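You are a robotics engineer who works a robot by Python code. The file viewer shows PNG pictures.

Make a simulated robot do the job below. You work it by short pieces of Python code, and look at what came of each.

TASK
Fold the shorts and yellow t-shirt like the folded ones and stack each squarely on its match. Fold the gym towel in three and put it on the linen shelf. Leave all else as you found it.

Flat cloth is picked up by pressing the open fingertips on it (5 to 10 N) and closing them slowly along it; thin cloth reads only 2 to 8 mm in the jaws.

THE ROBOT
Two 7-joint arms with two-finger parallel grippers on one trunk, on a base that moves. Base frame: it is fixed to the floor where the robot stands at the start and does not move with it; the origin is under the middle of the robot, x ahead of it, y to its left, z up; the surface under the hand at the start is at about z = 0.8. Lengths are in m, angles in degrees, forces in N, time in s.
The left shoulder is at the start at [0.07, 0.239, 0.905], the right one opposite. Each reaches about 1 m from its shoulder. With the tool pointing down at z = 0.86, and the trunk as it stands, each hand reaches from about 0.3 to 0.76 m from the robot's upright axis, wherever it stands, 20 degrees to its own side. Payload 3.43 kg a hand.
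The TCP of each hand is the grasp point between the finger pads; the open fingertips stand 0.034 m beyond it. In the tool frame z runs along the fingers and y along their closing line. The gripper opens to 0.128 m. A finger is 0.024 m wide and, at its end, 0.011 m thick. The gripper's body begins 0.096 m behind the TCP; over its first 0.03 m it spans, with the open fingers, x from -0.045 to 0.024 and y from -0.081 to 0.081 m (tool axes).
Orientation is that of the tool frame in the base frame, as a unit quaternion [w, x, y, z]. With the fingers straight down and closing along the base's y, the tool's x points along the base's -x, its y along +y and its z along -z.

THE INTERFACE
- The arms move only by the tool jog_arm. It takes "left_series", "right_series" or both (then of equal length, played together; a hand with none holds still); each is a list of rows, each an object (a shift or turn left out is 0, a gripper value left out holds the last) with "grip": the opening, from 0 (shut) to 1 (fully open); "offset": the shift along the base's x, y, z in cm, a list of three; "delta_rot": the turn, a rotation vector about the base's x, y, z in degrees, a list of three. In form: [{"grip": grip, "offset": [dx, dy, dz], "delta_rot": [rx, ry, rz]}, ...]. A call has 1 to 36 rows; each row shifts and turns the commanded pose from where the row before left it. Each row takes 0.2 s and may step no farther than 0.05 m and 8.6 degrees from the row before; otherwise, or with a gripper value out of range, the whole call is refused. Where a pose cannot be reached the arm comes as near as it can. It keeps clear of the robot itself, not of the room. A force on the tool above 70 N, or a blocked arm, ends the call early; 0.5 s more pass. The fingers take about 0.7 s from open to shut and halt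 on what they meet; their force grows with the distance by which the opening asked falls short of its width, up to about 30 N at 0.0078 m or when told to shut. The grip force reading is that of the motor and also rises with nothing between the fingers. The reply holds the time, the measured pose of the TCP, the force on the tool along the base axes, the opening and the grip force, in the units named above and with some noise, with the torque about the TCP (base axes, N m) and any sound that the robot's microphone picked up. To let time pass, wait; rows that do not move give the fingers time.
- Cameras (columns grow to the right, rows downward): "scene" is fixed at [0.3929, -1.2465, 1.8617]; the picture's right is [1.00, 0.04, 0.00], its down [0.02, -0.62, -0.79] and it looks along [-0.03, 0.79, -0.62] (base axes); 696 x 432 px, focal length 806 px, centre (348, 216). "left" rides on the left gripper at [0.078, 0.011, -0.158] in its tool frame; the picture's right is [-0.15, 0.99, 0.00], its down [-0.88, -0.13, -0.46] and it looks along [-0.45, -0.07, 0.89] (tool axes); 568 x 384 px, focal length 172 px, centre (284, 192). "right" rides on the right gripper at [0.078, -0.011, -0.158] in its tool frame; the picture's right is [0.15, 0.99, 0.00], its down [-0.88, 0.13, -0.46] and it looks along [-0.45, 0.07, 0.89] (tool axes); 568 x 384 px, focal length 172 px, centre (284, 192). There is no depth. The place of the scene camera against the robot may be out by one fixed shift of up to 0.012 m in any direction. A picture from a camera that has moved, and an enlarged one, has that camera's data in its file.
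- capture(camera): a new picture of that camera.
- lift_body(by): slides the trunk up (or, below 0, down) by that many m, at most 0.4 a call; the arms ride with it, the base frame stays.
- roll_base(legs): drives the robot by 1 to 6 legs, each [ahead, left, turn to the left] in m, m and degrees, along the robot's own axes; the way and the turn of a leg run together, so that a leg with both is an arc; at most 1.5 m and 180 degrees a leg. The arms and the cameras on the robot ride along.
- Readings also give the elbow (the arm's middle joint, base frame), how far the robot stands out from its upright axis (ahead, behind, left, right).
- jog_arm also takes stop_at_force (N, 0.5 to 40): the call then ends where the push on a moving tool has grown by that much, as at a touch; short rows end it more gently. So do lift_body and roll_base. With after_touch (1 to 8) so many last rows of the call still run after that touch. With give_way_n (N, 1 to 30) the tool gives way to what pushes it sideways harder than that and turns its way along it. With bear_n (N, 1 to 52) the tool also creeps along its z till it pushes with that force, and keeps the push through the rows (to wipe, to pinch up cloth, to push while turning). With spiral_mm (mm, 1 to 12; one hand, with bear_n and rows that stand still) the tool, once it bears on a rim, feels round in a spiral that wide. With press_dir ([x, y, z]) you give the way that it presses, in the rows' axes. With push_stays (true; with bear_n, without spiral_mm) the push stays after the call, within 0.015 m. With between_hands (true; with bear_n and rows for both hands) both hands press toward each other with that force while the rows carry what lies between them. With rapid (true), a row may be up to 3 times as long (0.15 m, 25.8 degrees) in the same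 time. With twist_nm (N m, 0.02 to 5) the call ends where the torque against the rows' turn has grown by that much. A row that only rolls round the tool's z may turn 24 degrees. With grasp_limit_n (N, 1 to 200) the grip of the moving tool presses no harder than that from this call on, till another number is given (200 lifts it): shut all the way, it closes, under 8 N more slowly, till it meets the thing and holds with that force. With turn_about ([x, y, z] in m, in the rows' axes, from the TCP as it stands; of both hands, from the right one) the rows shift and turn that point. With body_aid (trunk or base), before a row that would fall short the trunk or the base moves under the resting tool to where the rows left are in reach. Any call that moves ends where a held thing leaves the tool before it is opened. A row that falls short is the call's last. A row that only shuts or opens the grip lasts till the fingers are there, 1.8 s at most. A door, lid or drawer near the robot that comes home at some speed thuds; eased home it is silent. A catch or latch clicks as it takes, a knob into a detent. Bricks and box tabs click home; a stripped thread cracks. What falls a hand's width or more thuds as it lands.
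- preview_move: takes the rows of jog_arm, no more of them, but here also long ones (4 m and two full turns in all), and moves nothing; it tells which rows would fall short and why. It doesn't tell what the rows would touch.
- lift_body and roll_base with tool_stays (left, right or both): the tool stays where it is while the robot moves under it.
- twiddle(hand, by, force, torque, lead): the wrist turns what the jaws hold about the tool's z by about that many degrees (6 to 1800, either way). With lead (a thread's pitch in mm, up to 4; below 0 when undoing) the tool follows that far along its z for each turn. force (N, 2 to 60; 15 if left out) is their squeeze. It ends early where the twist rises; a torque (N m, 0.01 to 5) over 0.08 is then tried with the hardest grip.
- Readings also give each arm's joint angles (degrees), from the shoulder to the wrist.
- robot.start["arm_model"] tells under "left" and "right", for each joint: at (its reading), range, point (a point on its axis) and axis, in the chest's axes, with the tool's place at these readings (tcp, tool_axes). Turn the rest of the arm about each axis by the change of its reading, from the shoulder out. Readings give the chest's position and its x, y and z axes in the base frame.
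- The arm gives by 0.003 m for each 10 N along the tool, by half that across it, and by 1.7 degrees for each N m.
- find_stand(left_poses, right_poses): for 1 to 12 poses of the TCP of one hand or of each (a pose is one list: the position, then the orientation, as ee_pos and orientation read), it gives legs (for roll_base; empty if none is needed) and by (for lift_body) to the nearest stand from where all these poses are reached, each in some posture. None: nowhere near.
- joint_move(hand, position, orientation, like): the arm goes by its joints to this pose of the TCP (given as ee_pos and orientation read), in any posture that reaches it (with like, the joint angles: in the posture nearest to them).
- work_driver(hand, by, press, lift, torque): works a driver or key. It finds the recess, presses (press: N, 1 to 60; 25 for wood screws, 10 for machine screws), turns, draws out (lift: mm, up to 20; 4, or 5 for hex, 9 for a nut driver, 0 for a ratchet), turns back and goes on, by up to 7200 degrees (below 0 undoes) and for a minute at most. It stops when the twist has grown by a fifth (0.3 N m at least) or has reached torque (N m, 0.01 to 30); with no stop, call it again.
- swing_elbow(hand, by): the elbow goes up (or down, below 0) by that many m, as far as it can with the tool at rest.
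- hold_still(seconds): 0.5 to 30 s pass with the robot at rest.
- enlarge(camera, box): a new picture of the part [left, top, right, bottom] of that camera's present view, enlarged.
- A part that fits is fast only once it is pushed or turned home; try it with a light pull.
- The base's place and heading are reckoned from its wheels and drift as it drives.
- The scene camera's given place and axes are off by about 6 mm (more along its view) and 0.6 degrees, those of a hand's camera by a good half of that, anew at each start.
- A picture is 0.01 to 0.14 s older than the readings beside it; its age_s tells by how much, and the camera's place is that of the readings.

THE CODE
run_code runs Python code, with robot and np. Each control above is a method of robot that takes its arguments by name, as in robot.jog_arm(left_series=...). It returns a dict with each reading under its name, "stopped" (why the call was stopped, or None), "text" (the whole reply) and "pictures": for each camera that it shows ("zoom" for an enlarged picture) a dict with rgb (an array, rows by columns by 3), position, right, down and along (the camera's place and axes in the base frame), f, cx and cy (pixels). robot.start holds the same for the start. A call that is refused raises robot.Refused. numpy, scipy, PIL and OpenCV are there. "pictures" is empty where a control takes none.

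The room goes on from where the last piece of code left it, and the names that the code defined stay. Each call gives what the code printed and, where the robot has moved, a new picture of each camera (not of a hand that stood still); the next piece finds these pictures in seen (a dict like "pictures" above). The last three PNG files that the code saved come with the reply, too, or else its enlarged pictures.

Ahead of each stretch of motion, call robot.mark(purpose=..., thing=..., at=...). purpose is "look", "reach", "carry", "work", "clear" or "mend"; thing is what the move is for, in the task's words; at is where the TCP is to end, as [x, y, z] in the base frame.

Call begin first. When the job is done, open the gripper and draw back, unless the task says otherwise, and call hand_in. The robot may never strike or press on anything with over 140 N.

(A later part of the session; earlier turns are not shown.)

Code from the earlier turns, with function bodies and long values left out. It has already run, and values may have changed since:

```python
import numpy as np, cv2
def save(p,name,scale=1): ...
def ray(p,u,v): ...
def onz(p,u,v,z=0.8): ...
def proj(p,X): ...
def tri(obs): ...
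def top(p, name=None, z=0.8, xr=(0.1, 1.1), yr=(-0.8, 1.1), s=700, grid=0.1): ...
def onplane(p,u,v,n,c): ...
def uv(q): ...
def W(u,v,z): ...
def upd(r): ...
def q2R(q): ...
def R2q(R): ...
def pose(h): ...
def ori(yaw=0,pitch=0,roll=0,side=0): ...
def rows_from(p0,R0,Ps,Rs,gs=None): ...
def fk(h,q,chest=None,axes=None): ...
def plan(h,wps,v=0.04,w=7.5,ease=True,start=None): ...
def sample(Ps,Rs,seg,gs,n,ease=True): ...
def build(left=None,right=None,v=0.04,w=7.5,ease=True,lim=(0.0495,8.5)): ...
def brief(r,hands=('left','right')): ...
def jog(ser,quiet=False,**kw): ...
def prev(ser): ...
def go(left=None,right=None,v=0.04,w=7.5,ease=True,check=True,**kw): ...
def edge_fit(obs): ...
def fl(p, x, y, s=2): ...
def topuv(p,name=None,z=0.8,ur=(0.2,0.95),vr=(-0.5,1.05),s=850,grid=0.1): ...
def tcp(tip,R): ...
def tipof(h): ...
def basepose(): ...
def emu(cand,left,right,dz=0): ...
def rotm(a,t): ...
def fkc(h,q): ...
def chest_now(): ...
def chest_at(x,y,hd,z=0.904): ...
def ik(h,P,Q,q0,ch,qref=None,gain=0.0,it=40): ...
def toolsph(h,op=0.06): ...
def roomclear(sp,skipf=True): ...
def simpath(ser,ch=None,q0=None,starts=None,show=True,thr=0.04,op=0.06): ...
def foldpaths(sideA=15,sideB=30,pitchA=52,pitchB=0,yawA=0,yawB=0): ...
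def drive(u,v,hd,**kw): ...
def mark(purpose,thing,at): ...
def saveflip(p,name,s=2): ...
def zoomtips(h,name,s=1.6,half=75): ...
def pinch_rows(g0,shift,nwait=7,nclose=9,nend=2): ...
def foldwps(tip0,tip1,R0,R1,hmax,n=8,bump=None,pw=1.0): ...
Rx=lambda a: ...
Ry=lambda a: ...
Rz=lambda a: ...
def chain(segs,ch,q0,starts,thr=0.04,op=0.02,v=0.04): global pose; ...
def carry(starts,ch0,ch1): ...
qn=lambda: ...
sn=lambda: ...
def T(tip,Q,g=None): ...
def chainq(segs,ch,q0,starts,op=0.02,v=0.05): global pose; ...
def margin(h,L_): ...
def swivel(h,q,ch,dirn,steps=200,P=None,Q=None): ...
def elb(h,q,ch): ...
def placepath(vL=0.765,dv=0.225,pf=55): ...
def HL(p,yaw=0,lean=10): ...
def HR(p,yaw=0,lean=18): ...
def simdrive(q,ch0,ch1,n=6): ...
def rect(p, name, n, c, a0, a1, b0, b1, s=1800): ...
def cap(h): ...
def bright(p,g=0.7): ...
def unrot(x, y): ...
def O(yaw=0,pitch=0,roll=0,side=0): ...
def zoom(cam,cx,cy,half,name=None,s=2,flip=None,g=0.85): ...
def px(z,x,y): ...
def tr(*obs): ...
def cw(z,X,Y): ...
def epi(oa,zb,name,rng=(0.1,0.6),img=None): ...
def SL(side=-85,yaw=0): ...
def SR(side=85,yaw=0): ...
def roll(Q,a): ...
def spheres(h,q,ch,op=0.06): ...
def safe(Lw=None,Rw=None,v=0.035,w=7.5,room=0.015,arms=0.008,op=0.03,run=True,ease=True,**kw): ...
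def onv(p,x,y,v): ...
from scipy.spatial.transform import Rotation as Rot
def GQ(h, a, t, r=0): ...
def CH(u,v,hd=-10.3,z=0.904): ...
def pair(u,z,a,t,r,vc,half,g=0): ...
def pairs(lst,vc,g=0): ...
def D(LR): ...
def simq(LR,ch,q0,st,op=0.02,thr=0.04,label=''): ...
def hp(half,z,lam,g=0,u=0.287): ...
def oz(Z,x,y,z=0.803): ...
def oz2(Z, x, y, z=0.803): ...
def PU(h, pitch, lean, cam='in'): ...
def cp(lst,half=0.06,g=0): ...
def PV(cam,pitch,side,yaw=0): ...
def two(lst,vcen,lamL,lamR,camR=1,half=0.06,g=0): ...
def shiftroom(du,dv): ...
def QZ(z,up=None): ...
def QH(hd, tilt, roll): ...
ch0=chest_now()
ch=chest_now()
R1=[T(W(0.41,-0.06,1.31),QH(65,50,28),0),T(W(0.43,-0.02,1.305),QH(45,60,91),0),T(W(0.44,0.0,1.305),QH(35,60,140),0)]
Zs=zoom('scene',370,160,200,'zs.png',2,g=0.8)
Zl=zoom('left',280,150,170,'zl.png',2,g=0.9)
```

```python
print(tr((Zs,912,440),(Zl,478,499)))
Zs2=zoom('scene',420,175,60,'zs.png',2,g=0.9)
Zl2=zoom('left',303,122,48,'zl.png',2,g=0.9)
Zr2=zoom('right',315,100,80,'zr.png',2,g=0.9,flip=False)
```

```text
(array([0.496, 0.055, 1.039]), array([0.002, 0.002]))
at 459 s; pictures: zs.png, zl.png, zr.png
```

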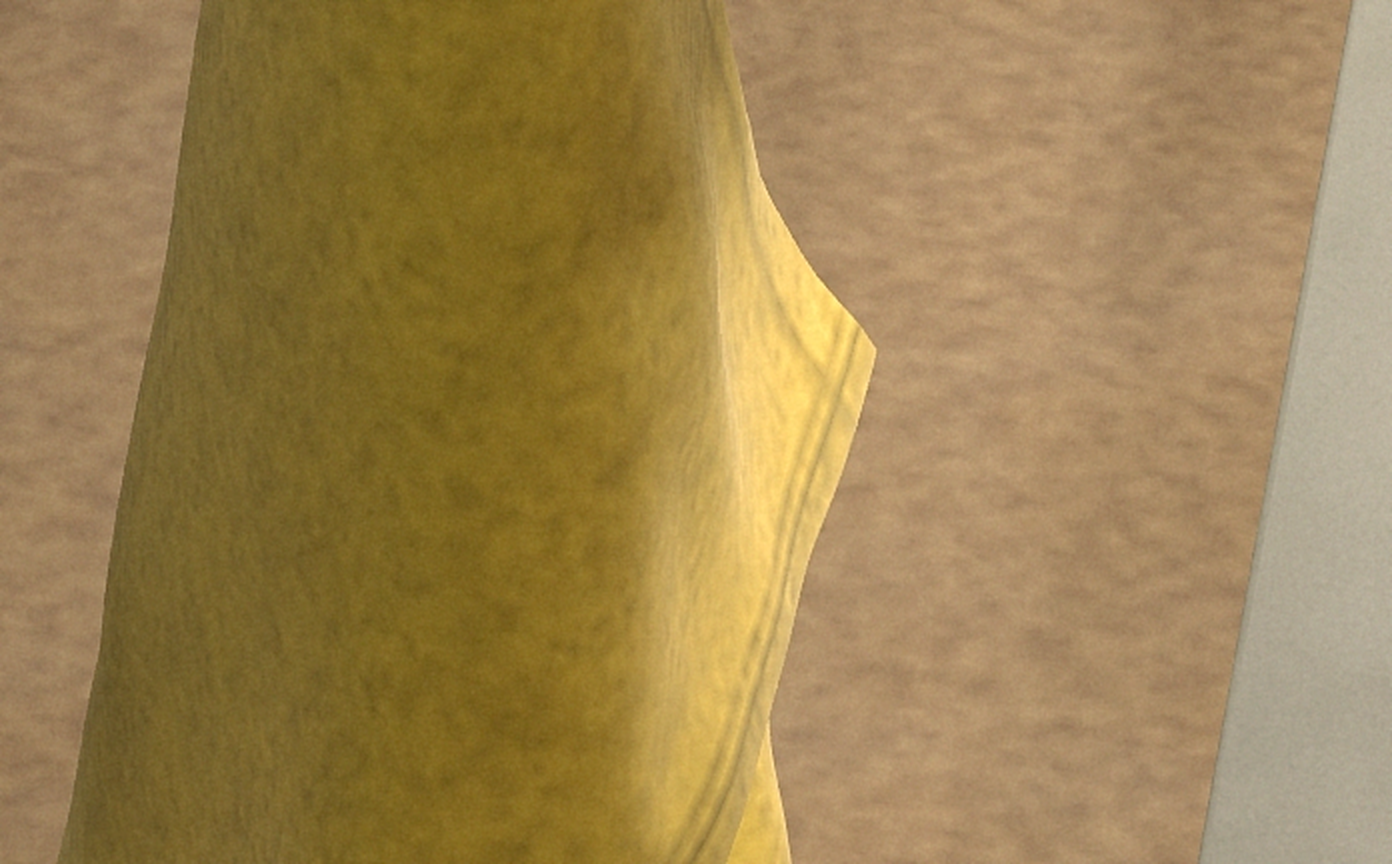

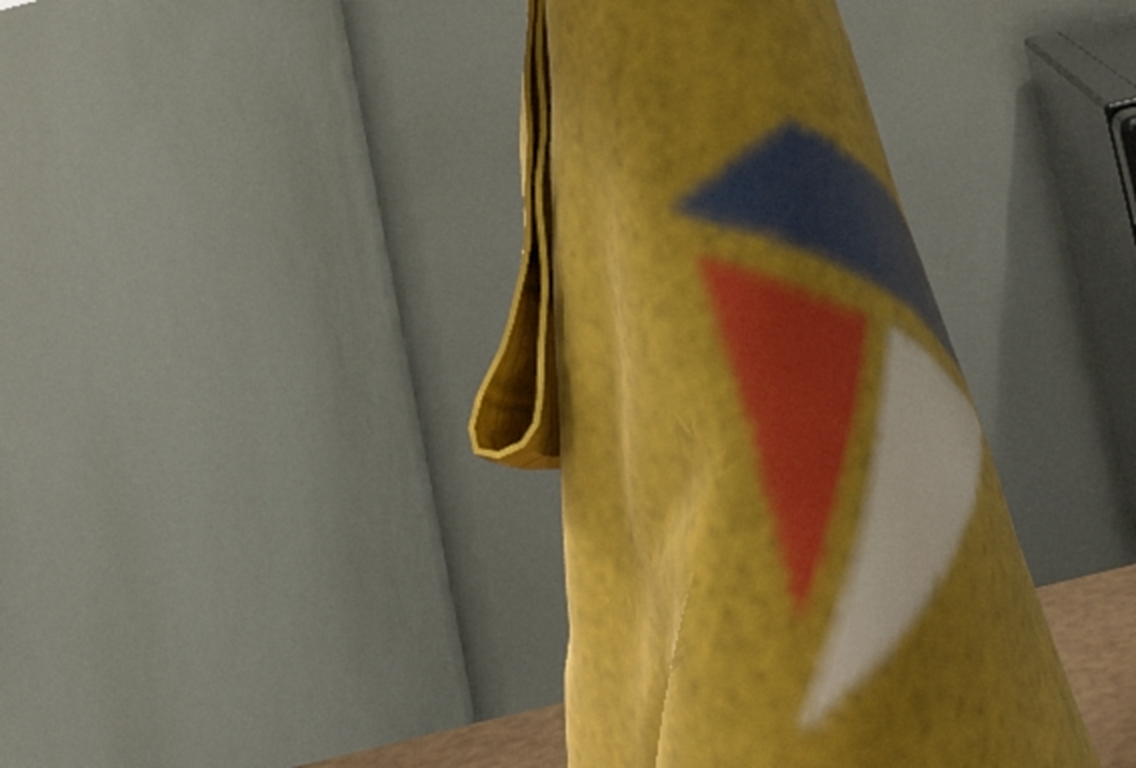

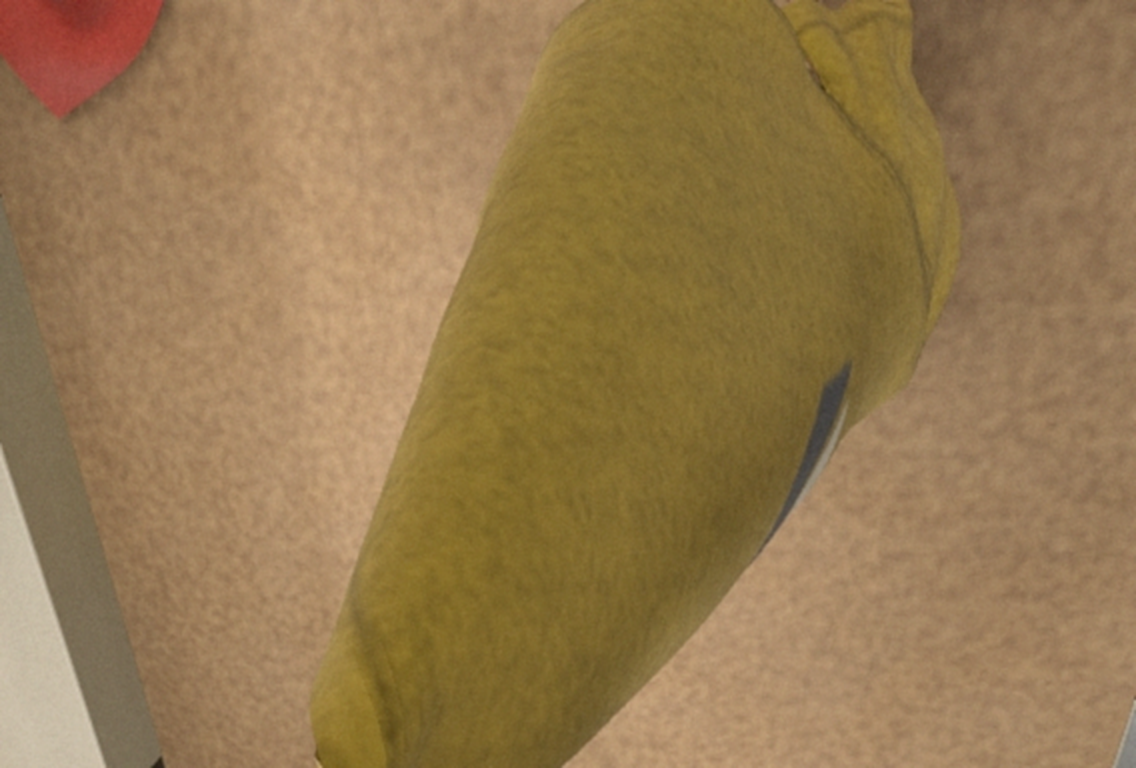

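```python
Qg=QH(-82,18,180)
zg=Qg.apply([0,0,1])
G=W(0.497,0.055-0.024,1.039+0.016)
L=[T(G-0.07*zg,Qg,0.3)]
simq((L+[T(G,Qg,0.3)],None),chest_now(),qn(),sn())
mark('reach','yellow t-shirt',T(G,Qg)[0])
r=safe(L,None,v=0.04)
Zl=zoom('left',284,140,90,'zl.png',2,g=0.9)
Zs=zoom('scene',420,160,80,'zs.png',2,g=0.9)
```

```text
| l n8 e0.000 mg(34, 6) j7 q[103, 46, -108, 89, -9, 41, 99] el[0.1, 0.51, 1.18] arms0.20 {'l:shelf': (0.028, 6, 23)}
clear: {('left', 'shelf'): (0.032, 'row', 6, 'sph', 23)} arms 0.231 5 ikerr {'left': np.float64(0.0)}
  end q left [ 106.   52. -109.   88.   -9.   48.   99.]
rows 7 margins {'left': (34, 6)}
t 461.4 stopped: None
  left [0.4981, 0.0408, 1.087] uv [0.483 0.129 1.087] F [0.3, 0.8, -1.4] open 0.0387 gf 0.0 elb [0.242, 0.477, 1.19] q [107.1, 52.3, -109.7, 88.5, -8.4, 48.3, 98.3]
   left joints allow a turn about the tool's z of [310.0, -100.0];   trunk travel left (down, up) [-0.597, 0.343];   robot x, y, heading [-0.2047, -0.0048, -10.8];   chest position [-0.198, -0.0081, 1.1167];   stops so far 1;
at 461 s; pictures: scene, left, zl.png, zs.png
```

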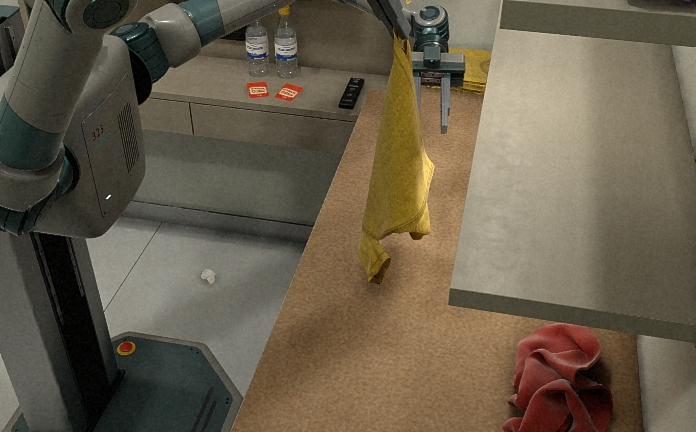

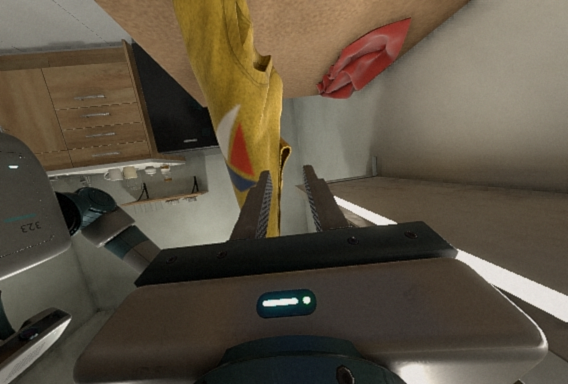

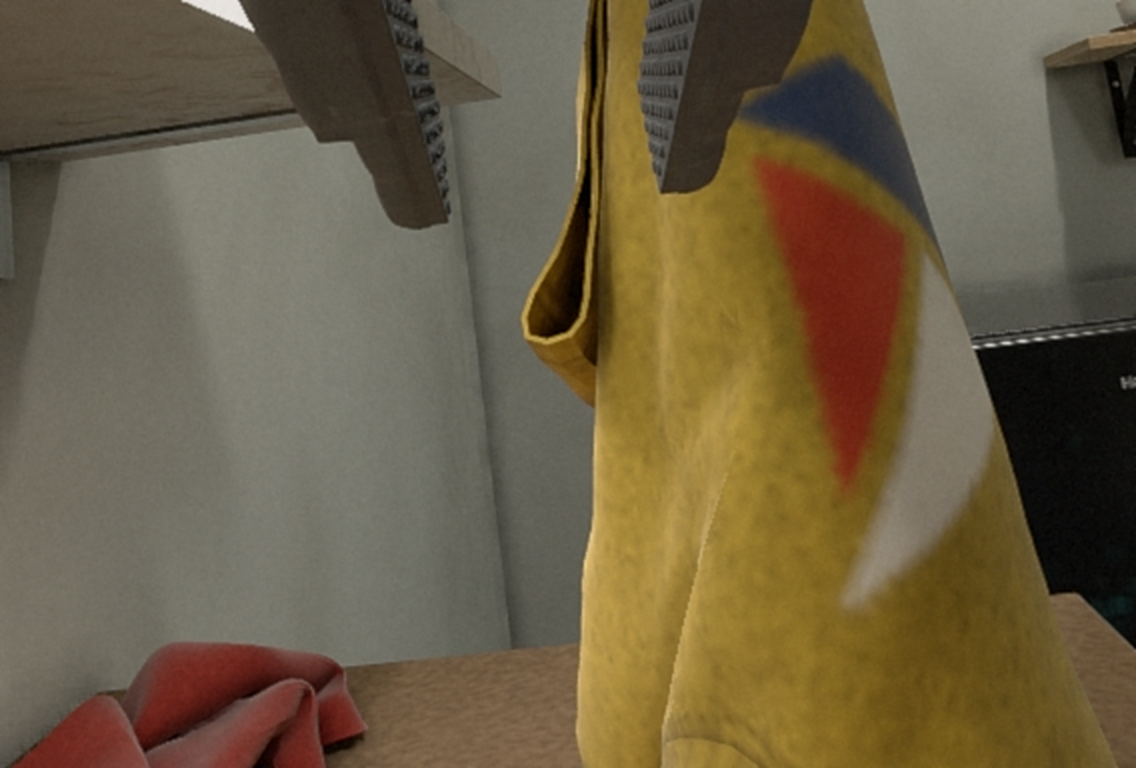

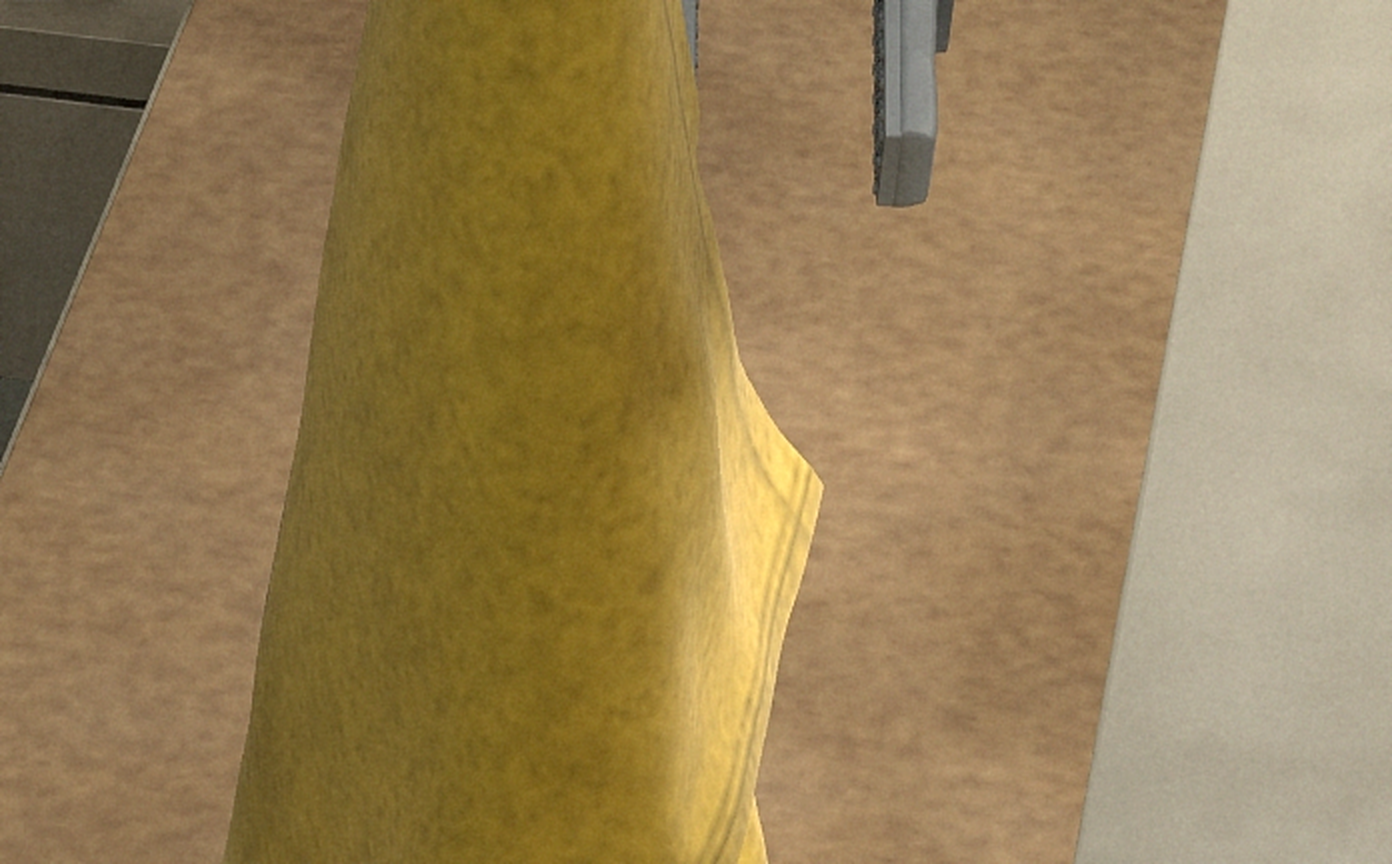

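```python
print('outer',tr((Zs,822,485),(Zl,524,325)), tr((Zs,822,485),(Zl,524,325),(Zl2,471,437)))
print('seam',tr((Zl,548,343),(Zl2,495,458)))
print('red tl',tr((Zl,756,157),(Zl2,700,256)),'blue',tr((Zl,738,117),(Zl2,675,208)),'red bot',tr((Zl,848,492),(Zl2,800,612)))
for (x,y) in [(524,325),(548,343),(578,325),(583,280),(563,262),(597,280)]:
    o,d=px(Zl,x,y) if False else (None,None)
def onvz(Z,x,y,v):
    ob=px(Z,x,y); return onv(*ob,v)
for (x,y) in [(524,325),(548,343),(578,325),(583,280),(556,268),(597,280)]:
    print((x,y),np.round(onvz(Zl,x,y,0.055),3),np.round(onvz(Zl,x,y,0.03),3))
```

```text
outer (array([0.504, 0.042, 1.041]), array([0.004, 0.004])) (array([0.506, 0.041, 1.041]), array([0.005, 0.002, 0.003]))
seam (array([0.505, 0.037, 1.036]), array([0.001, 0.001]))
red tl (array([0.45 , 0.063, 1.072]), array([0.001, 0.001])) blue (array([0.453, 0.059, 1.082]), array([0.002, 0.002])) red bot (array([0.445, 0.088, 1.007]), array([0.001, 0.001]))
(524, 325) [0.506 0.055 1.042] [0.51 0.03 1.04]
(548, 343) [0.501 0.055 1.037] [0.504 0.03  1.035]
(578, 325) [0.494 0.055 1.04 ] [0.496 0.03  1.038]
(583, 280) [0.491 0.055 1.05 ] [0.493 0.03  1.049]
(556, 268) [0.497 0.055 1.053] [0.5   0.03  1.052]
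(597, 280) [0.488 0.055 1.049] [0.49  0.03  1.048]
at 461 s; pictures: none, as the robot has not moved
```

```python
Qg=QH(-87,12,180)
L=[T(W(0.503,0.06,1.058),Qg,0.22),T(W(0.502,0.02,1.053),Qg,0.22)]
r=safe(L,None,v=0.015,room=0.01)
Zl=zoom('left',284,160,70,'zl.png',2,g=0.9)
Zs=zoom('scene',420,160,60,'zs.png',2,g=0.9)
```

```text
clear: {('left', 'shelf'): (0.018, 'row', 2, 'sph', 25)} arms 0.218 6 ikerr {'left': np.float64(0.0)}
  end q left [  97.   44. -104.   83.   -2.   48.   90.]
rows 7 margins {'left': (38, 3)}
t 463.4 stopped: None
  left [0.5012, -0.0376, 1.0599] uv [0.5   0.053 1.06 ] F [0.1, 0.8, -1.0] open 0.0278 gf 0.0 elb [0.283, 0.424, 1.151] q [97.3, 44.3, -103.1, 84.1, -3.1, 47.0, 90.3]
   left joints allow a turn about the tool's z of [300.0, -110.0];   trunk travel left (down, up) [-0.597, 0.343];   robot x, y, heading [-0.2047, -0.0048, -10.8];   chest position [-0.1979, -0.0086, 1.1167];   stops so far 1;
at 464 s; pictures: scene, left, zl.png, zs.png
```

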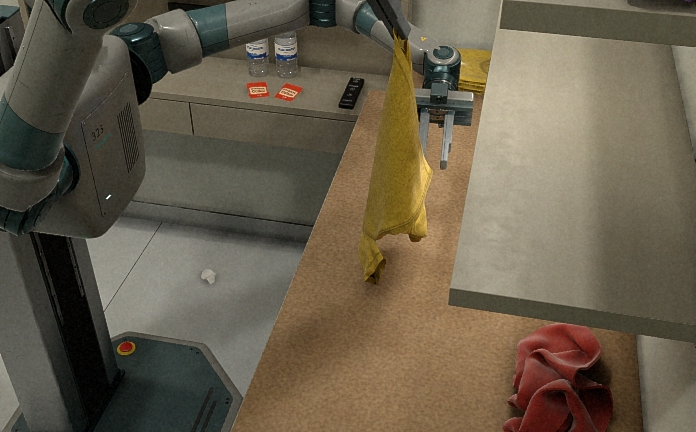

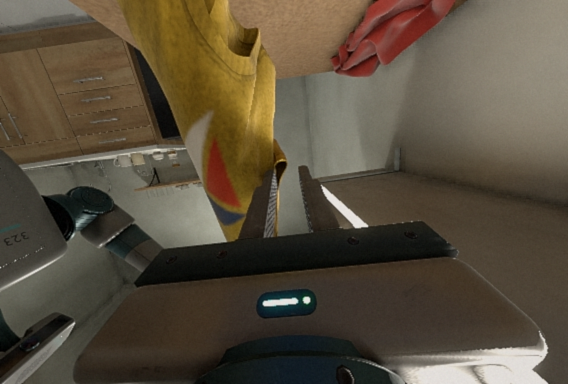

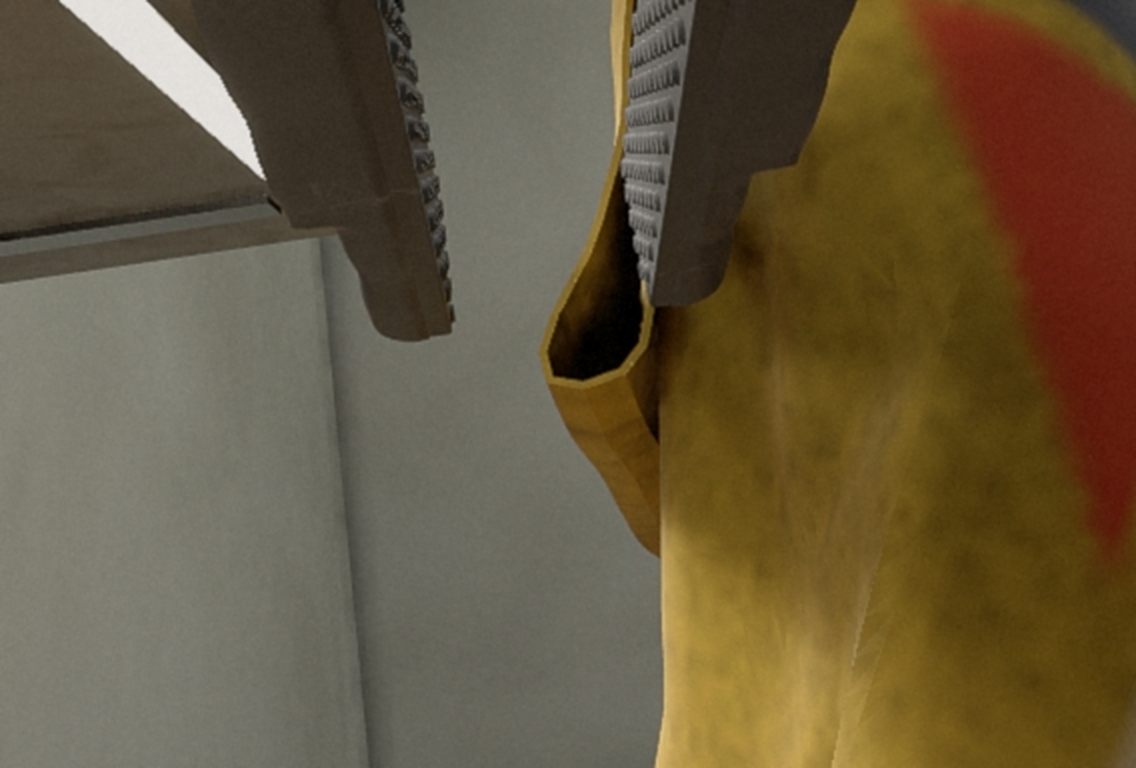

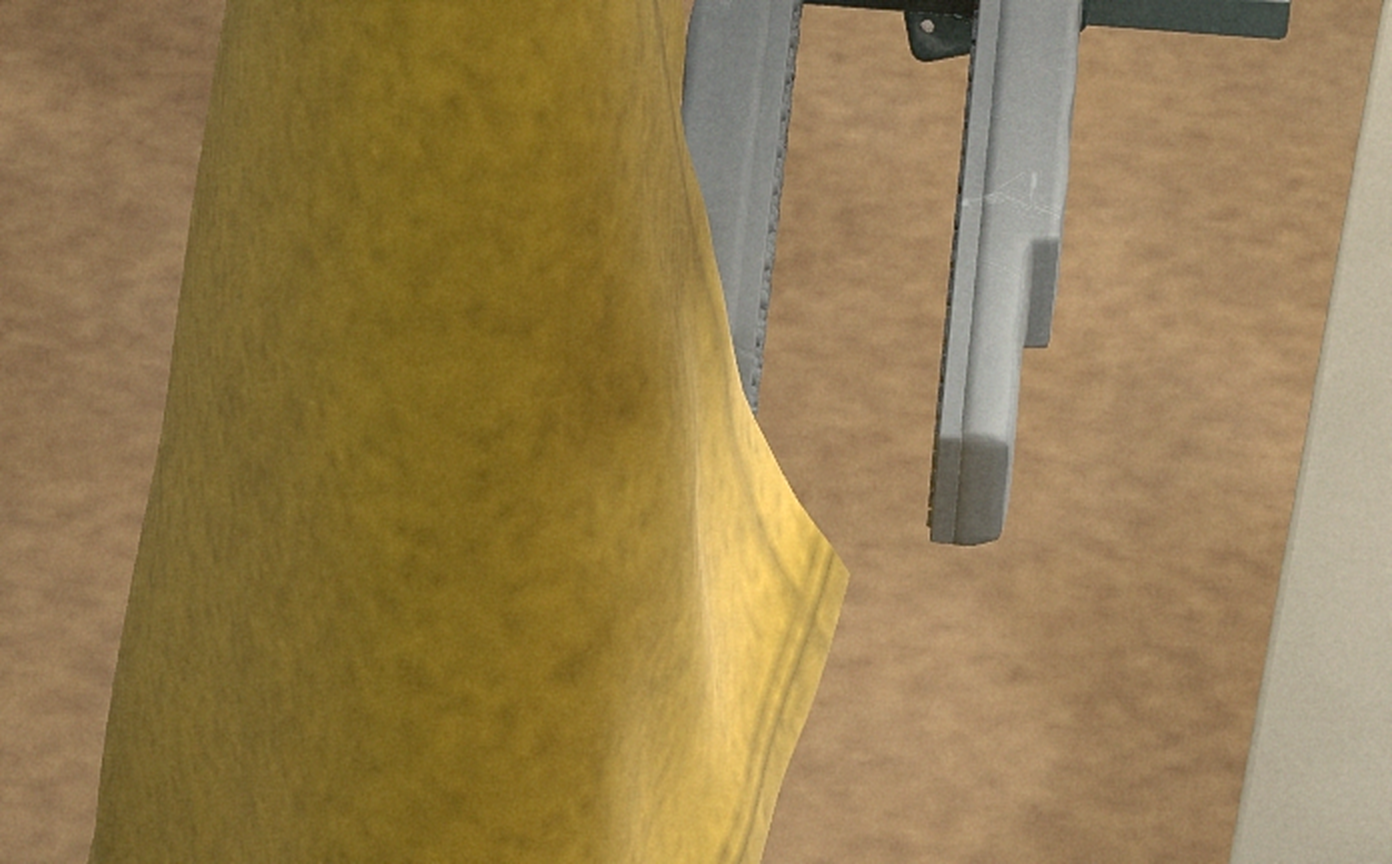

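```python
Qg=QH(-80,12,180)
L=[T(W(0.475,0.018,1.05),Qg,0.5)]
r=safe(L,None,v=0.012,room=0.01)
Zl=zoom('left',284,160,70,'zl.png',2,g=0.9)
Zs=zoom('scene',410,160,60,'zs.png',2,g=0.9)
```

```text
clear: {('left', 'shelf'): (0.029, 'row', 0, 'sph', 25)} arms 0.211 3 ikerr {'left': np.float64(0.0)}
  end q left [  99.   50. -105.   97.   -4.   33.   92.]
rows 4 margins {'left': (42, 3)}
t 466.7 stopped: None
  left [0.4712, -0.0339, 1.0575] uv [0.47  0.051 1.058] F [0.8, 0.3, -1.3] open 0.0637 gf 0.1 elb [0.26, 0.46, 1.157] q [99.1, 49.8, -104.8, 97.6, -4.1, 32.4, 92.8]
   left joints allow a turn about the tool's z of [310.0, -120.0];   trunk travel left (down, up) [-0.597, 0.343];   robot x, y, heading [-0.2046, -0.0048, -10.8];   chest position [-0.198, -0.0085, 1.1167];   stops so far 1;
at 467 s; pictures: scene, left, zl.png, zs.png
```

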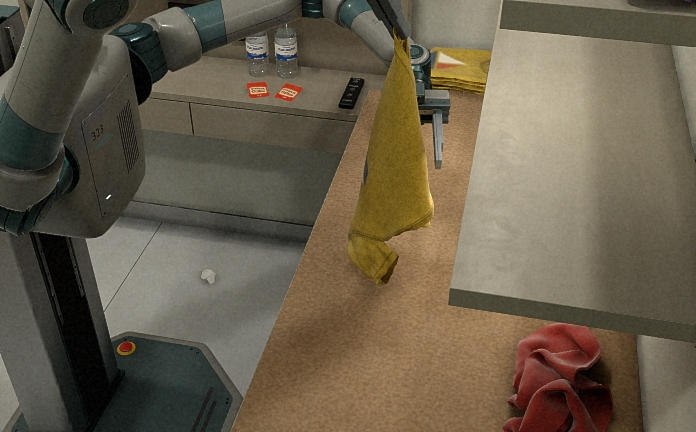

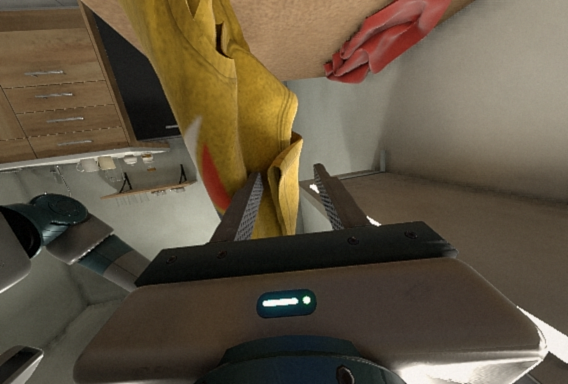

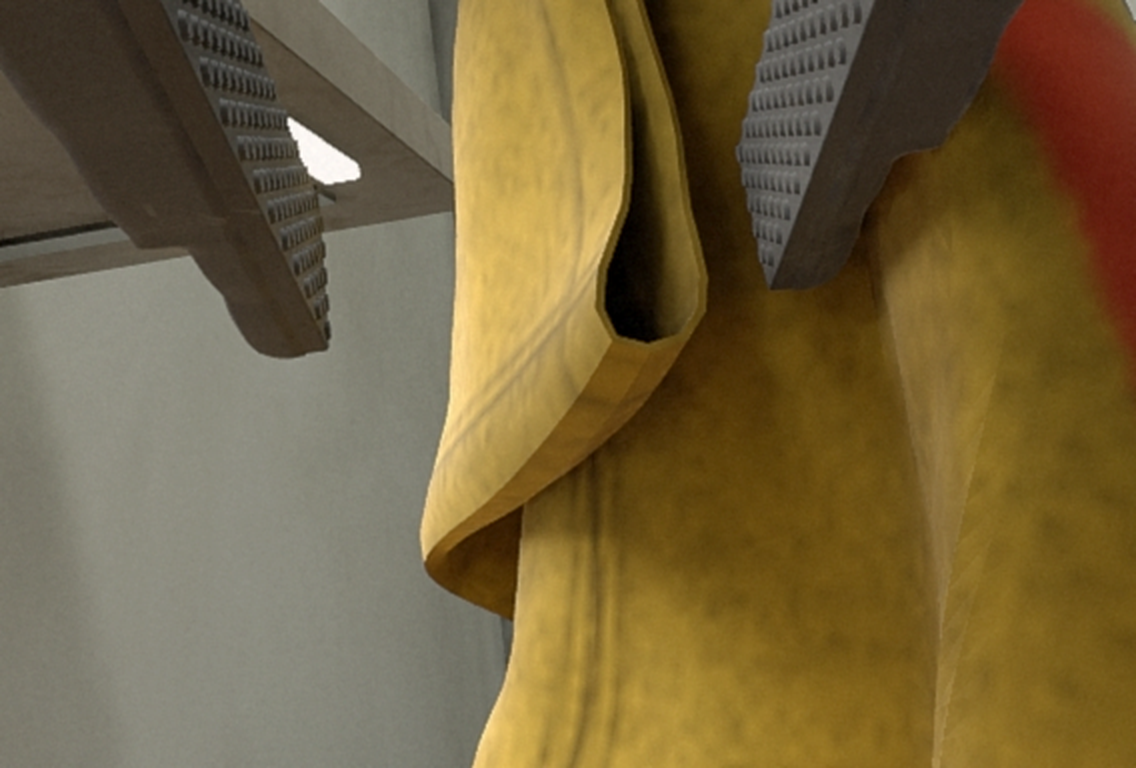

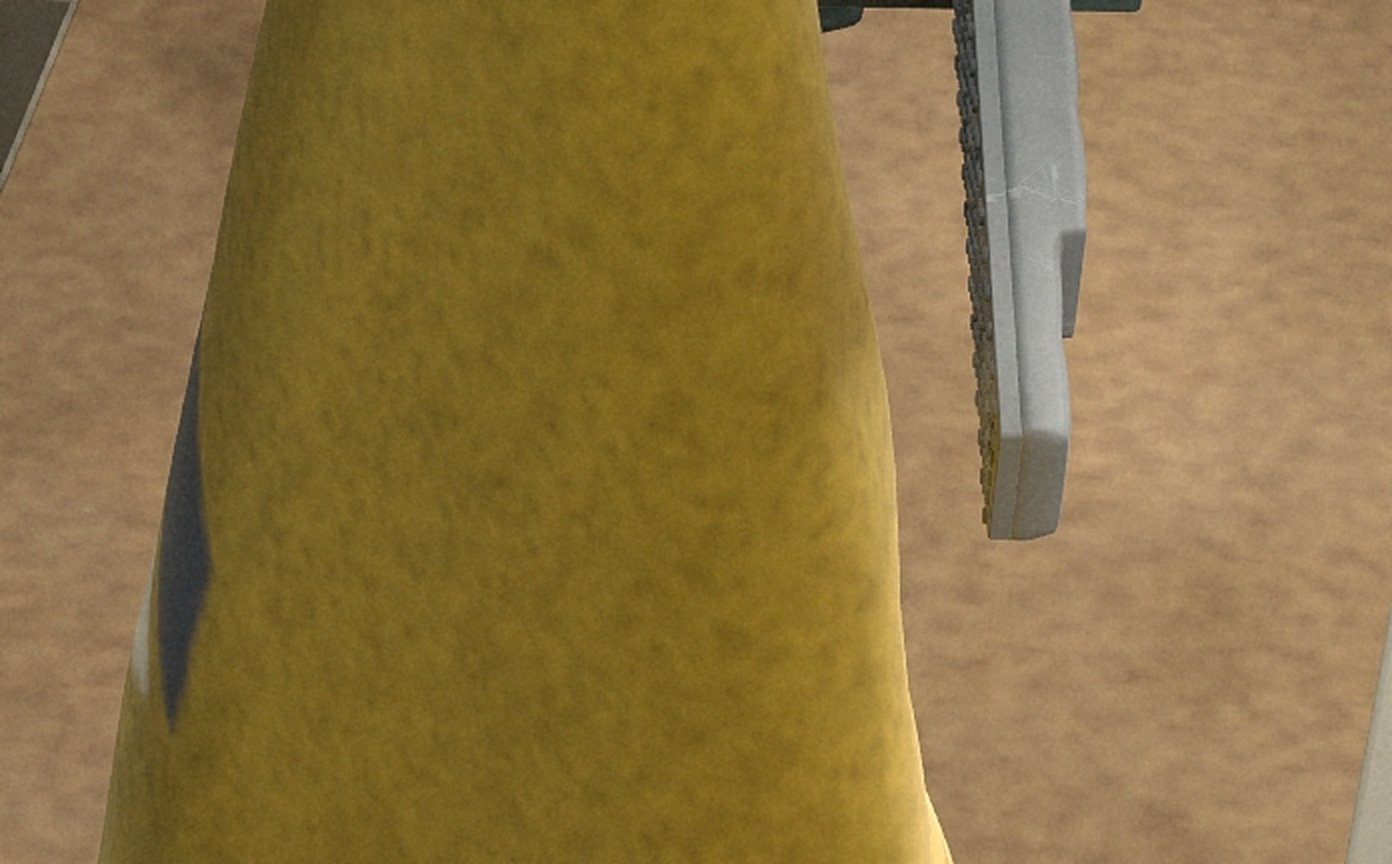

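```python
Zr2=zoom('right',290,125,70,'zr.png',2,g=0.9,flip=False)
for v in (0.04,0.03,0.02,0.01,0.0):
    a=np.array(onvz(Zl,645,342,v));b=np.array(onvz(Zl,598,275,v));c=np.array(onvz(Zl,706,290,v))
    print(v,a.round(3),np.linalg.norm(a-np.array([0.44,0,1.305])).round(4),np.linalg.norm(b-c).round(4))
```

```text
0.04 [0.465 0.04  1.032] 0.2768 0.0143
0.03 [0.466 0.03  1.033] 0.2746 0.0151
0.02 [0.467 0.02  1.034] 0.2728 0.0158
0.01 [0.467 0.01  1.035] 0.2713 0.0166
0.0 [ 0.468 -0.     1.036] 0.2702 0.0174
at 469 s; pictures: zr.png
```

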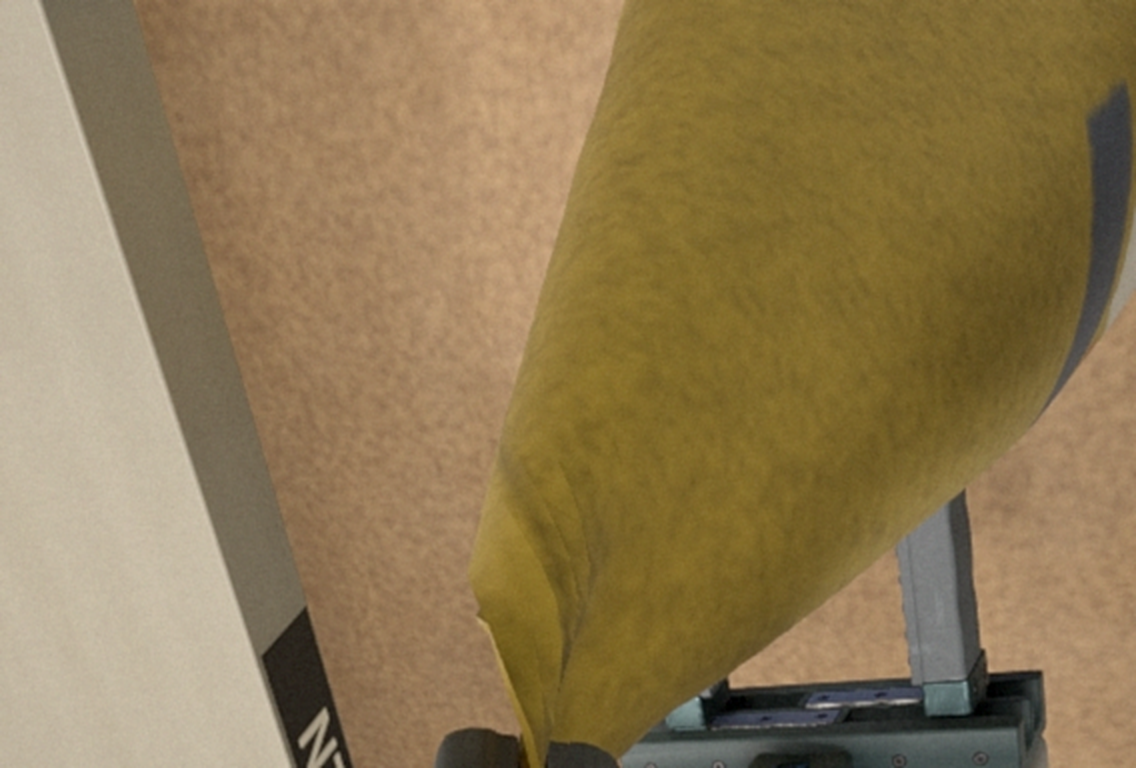

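```python
Qg=QH(-74,12,180)
L=[T(W(0.476,0.008,1.048),Qg,0.48),T(W(0.466,0.006,1.048),Qg,0.0)]
ser=build(L,None,v=0.004,w=4)
ser['left_series']+=[{'grip':0.0}]*3
r=jog(ser)
Zl=zoom('left',284,160,70,'zl.png',2,g=0.9)
```

```text
t 471.2 stopped: None
  left [0.4564, -0.0445, 1.055] uv [0.457 0.038 1.055] F [0.5, 1.0, -1.4] open 0.0032 gf 8.3 elb [0.254, 0.467, 1.165] q [101.2, 51.0, -107.2, 105.5, -4.7, 20.6, 95.3]
   left joints allow a turn about the tool's z of [320.0, -130.0];   trunk travel left (down, up) [-0.597, 0.343];   robot x, y, heading [-0.2047, -0.0048, -10.8];   chest position [-0.198, -0.0085, 1.1167];   stops so far 1;
at 471 s; pictures: scene, left, zl.png
```

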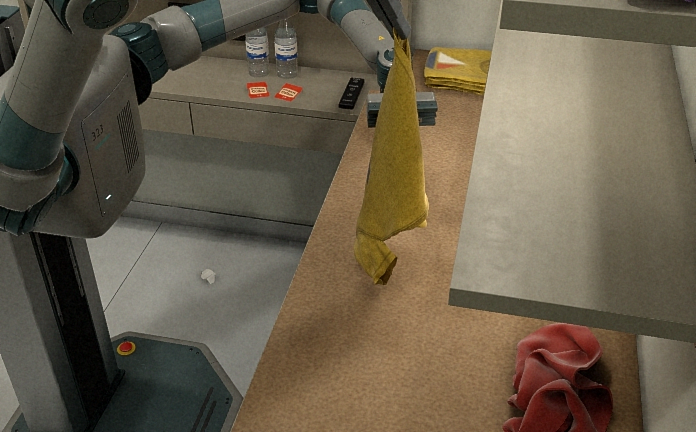

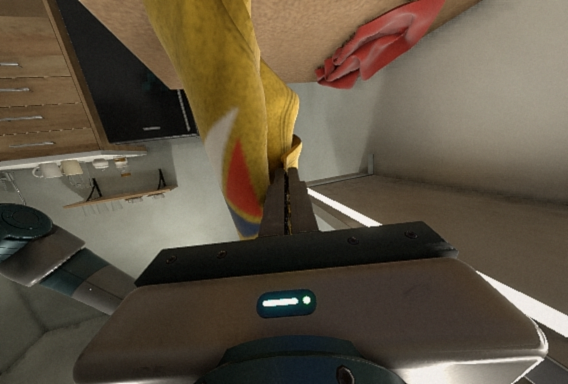

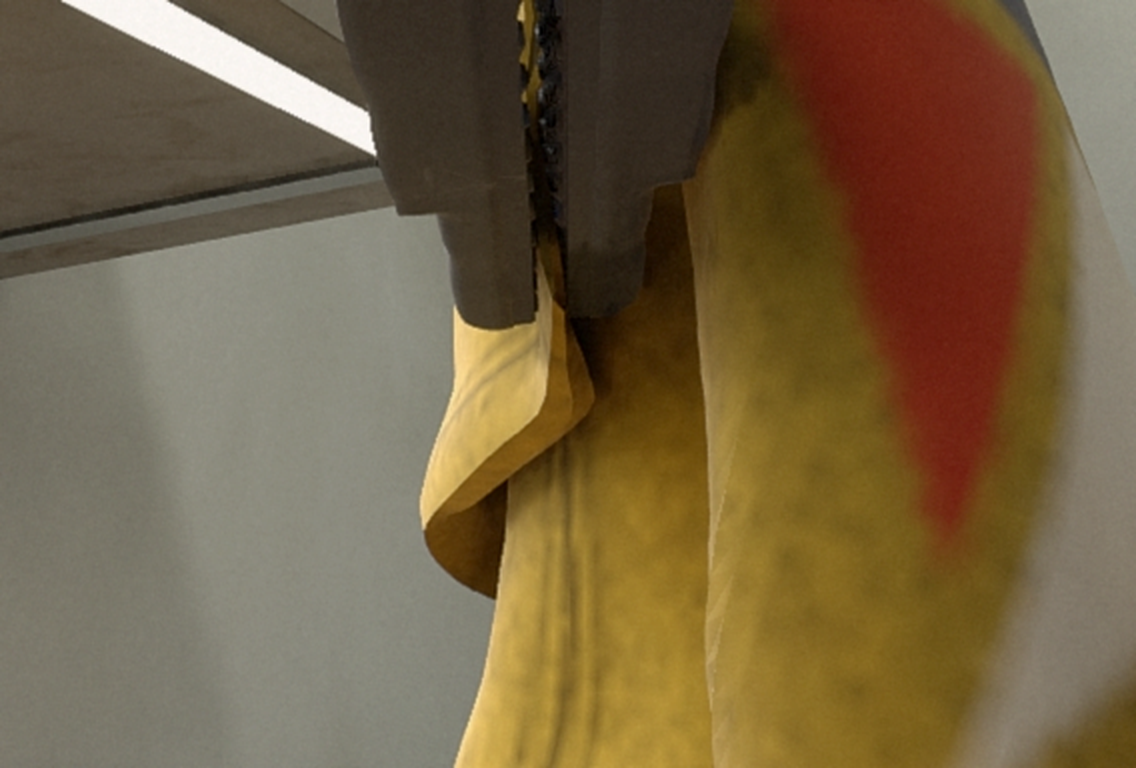

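```python
ch=chest_now()
L2=[T(W(0.475,0.07,1.075),QH(-78,18,180),0),T(W(0.46,0.15,1.13),QH(-72,30,170),0),T(W(0.42,0.205,1.20),PV(1,25,-35),0),T(W(0.37,0.235,1.27),PV(1,35,-15),0)]
R2=[T(W(0.435,0.0,1.30),QH(42,60,100),0),T(W(0.42,-0.005,1.295),QH(50,58,45),0),T(W(0.395,-0.01,1.285),QH(50,55,-10),0),T(W(0.37,-0.01,1.27),PV(1,35,15),0)]
q1,s1=simq((L2,R2),ch,qn(),sn(),label='spread')
ser=build(L2,R2,v=0.03)
# tip distance along the way
def tips(ser):
    out={}
    for h in ('left','right'):
        p,Q=pose(h)[:2];p=np.array(p);Ls=[]
        for r_ in ser[h+'_series']:
            p=p+np.array(r_['offset'])/100;Q=Rot.from_rotvec(np.radians(r_['delta_rot']))*Q;Ls.append(p+0.024*Q.apply([0,0,1]))
        out[h]=np.array(Ls)
    return out
tp=tips(ser);print(np.linalg.norm(tp['left']-tp['right'],axis=1).round(3))
print(np.linalg.norm((pose('left')[0]+0.024*pose('left')[1].apply([0,0,1]))-(pose('right')[0]+0.024*pose('right')[1].apply([0,0,1]))))
```

```text
spread | l n29 e0.000 mg(9, 1) j5 q[161, 53, -124, 107, -60, 70, 133] el[-0.11, 0.51, 1.37] | r n29 e0.000 mg(19, 1) j7 q[139, 20, -93, 100, -74, 75, -11] el[0.21, -0.37, 1.43] arms0.19 {}
[0.264 0.261 0.258 0.256 0.253 0.251 0.248 0.246 0.244 0.243 0.242 0.242
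 0.241 0.241 0.241 0.241 0.241 0.241 0.241 0.241 0.241 0.242 0.243 0.244
 0.246 0.247 0.248 0.249 0.25 ]
0.26548452719108573
at 471 s; pictures: none, as the robot has not moved
```

```python
L2[-1]=T(W(0.37,0.235,1.27),PV(1,42,-18),0);R2[-1]=T(W(0.37,-0.012,1.27),PV(1,42,18),0)
mark('work','yellow t-shirt',L2[-1][0])
r=safe(L2,R2,v=0.03)
Zs=zoom('scene',350,130,170,'zs.png',2,g=0.8)
```

```text
clear: {} arms 0.201 14 ikerr {'left': np.float64(0.0), 'right': np.float64(0.0)}
  end q left [ 160.   59. -122.  112.  -66.   65.  135.]
  end q right [140.  23. -94. 108. -81.  69.  -7.]
rows 29 margins {'left': (9, 1), 'right': (19, 1)}
t 478.0 stopped: None
  left [0.3872, 0.1799, 1.2936] uv [0.349 0.246 1.294] F [0.5, 0.1, 0.0] open 0.0032 gf 8.3 elb [0.093, 0.544, 1.321] q [152.7, 60.8, -110.6, 112.2, -69.6, 70.6, 136.6]
  right [0.3384, -0.0849, 1.2941] uv [ 0.348 -0.023  1.294] F [0.6, -1.1, -2.3] open 0.0026 gf 28.4 elb [0.055, -0.445, 1.425] q [139.6, 23.6, -93.3, 107.7, -81.2, 69.5, -6.8]
   left joints allow a turn about the tool's z of [310.0, -40.0];   right joints allow a turn about the tool's z of [200.0, -160.0];   trunk travel left (down, up) [-0.597, 0.343];   robot x, y, heading [-0.2046, -0.0048, -10.8];   chest position [-0.199, -0.0084, 1.1164];   stops so far 1;
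at 478 s; pictures: scene, right, left, zs.png
```

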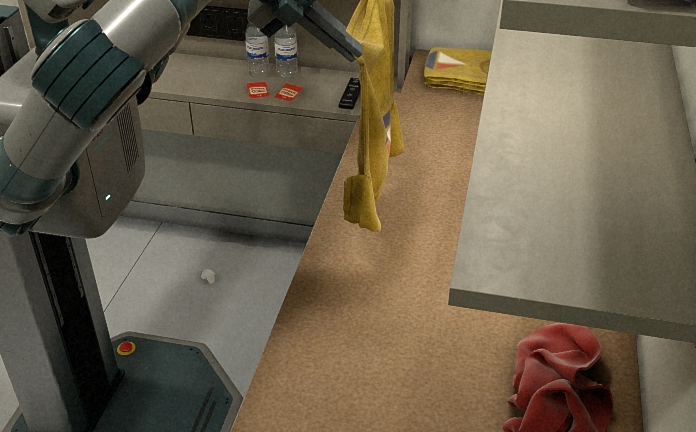

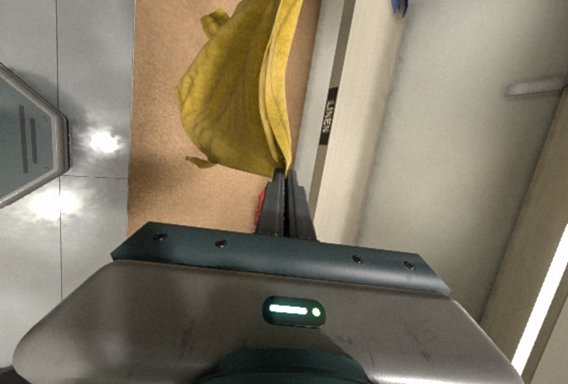

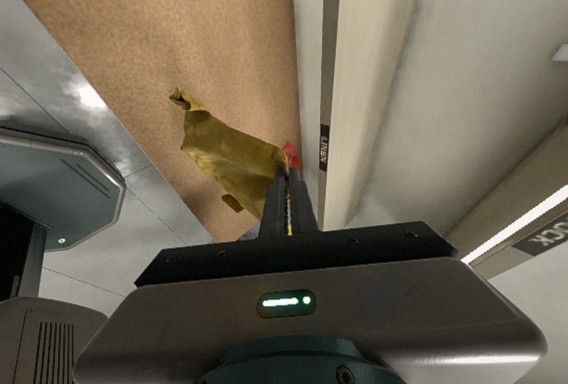

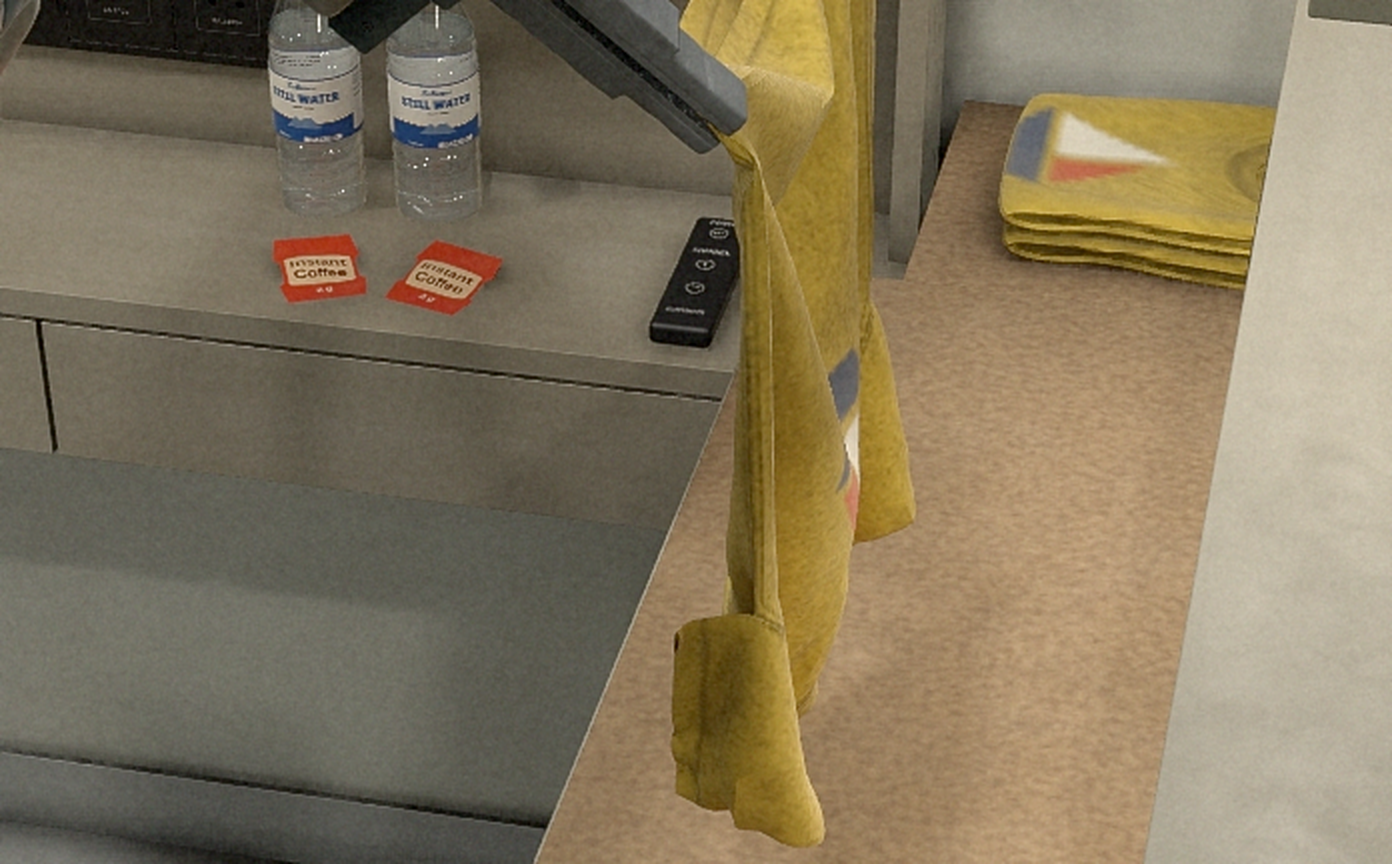

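```python
Zr=zoom('right',260,100,148,'zr.png',2,g=0.9,flip=False)
Zr2=zoom('right',284,165,50,'zr2.png',2,g=0.9,flip=False)
Zl=zoom('left',245,165,110,'zl.png',2,g=0.7,flip=False)
```

```text
at 480 s; pictures: zr.png, zr2.png, zl.png
```

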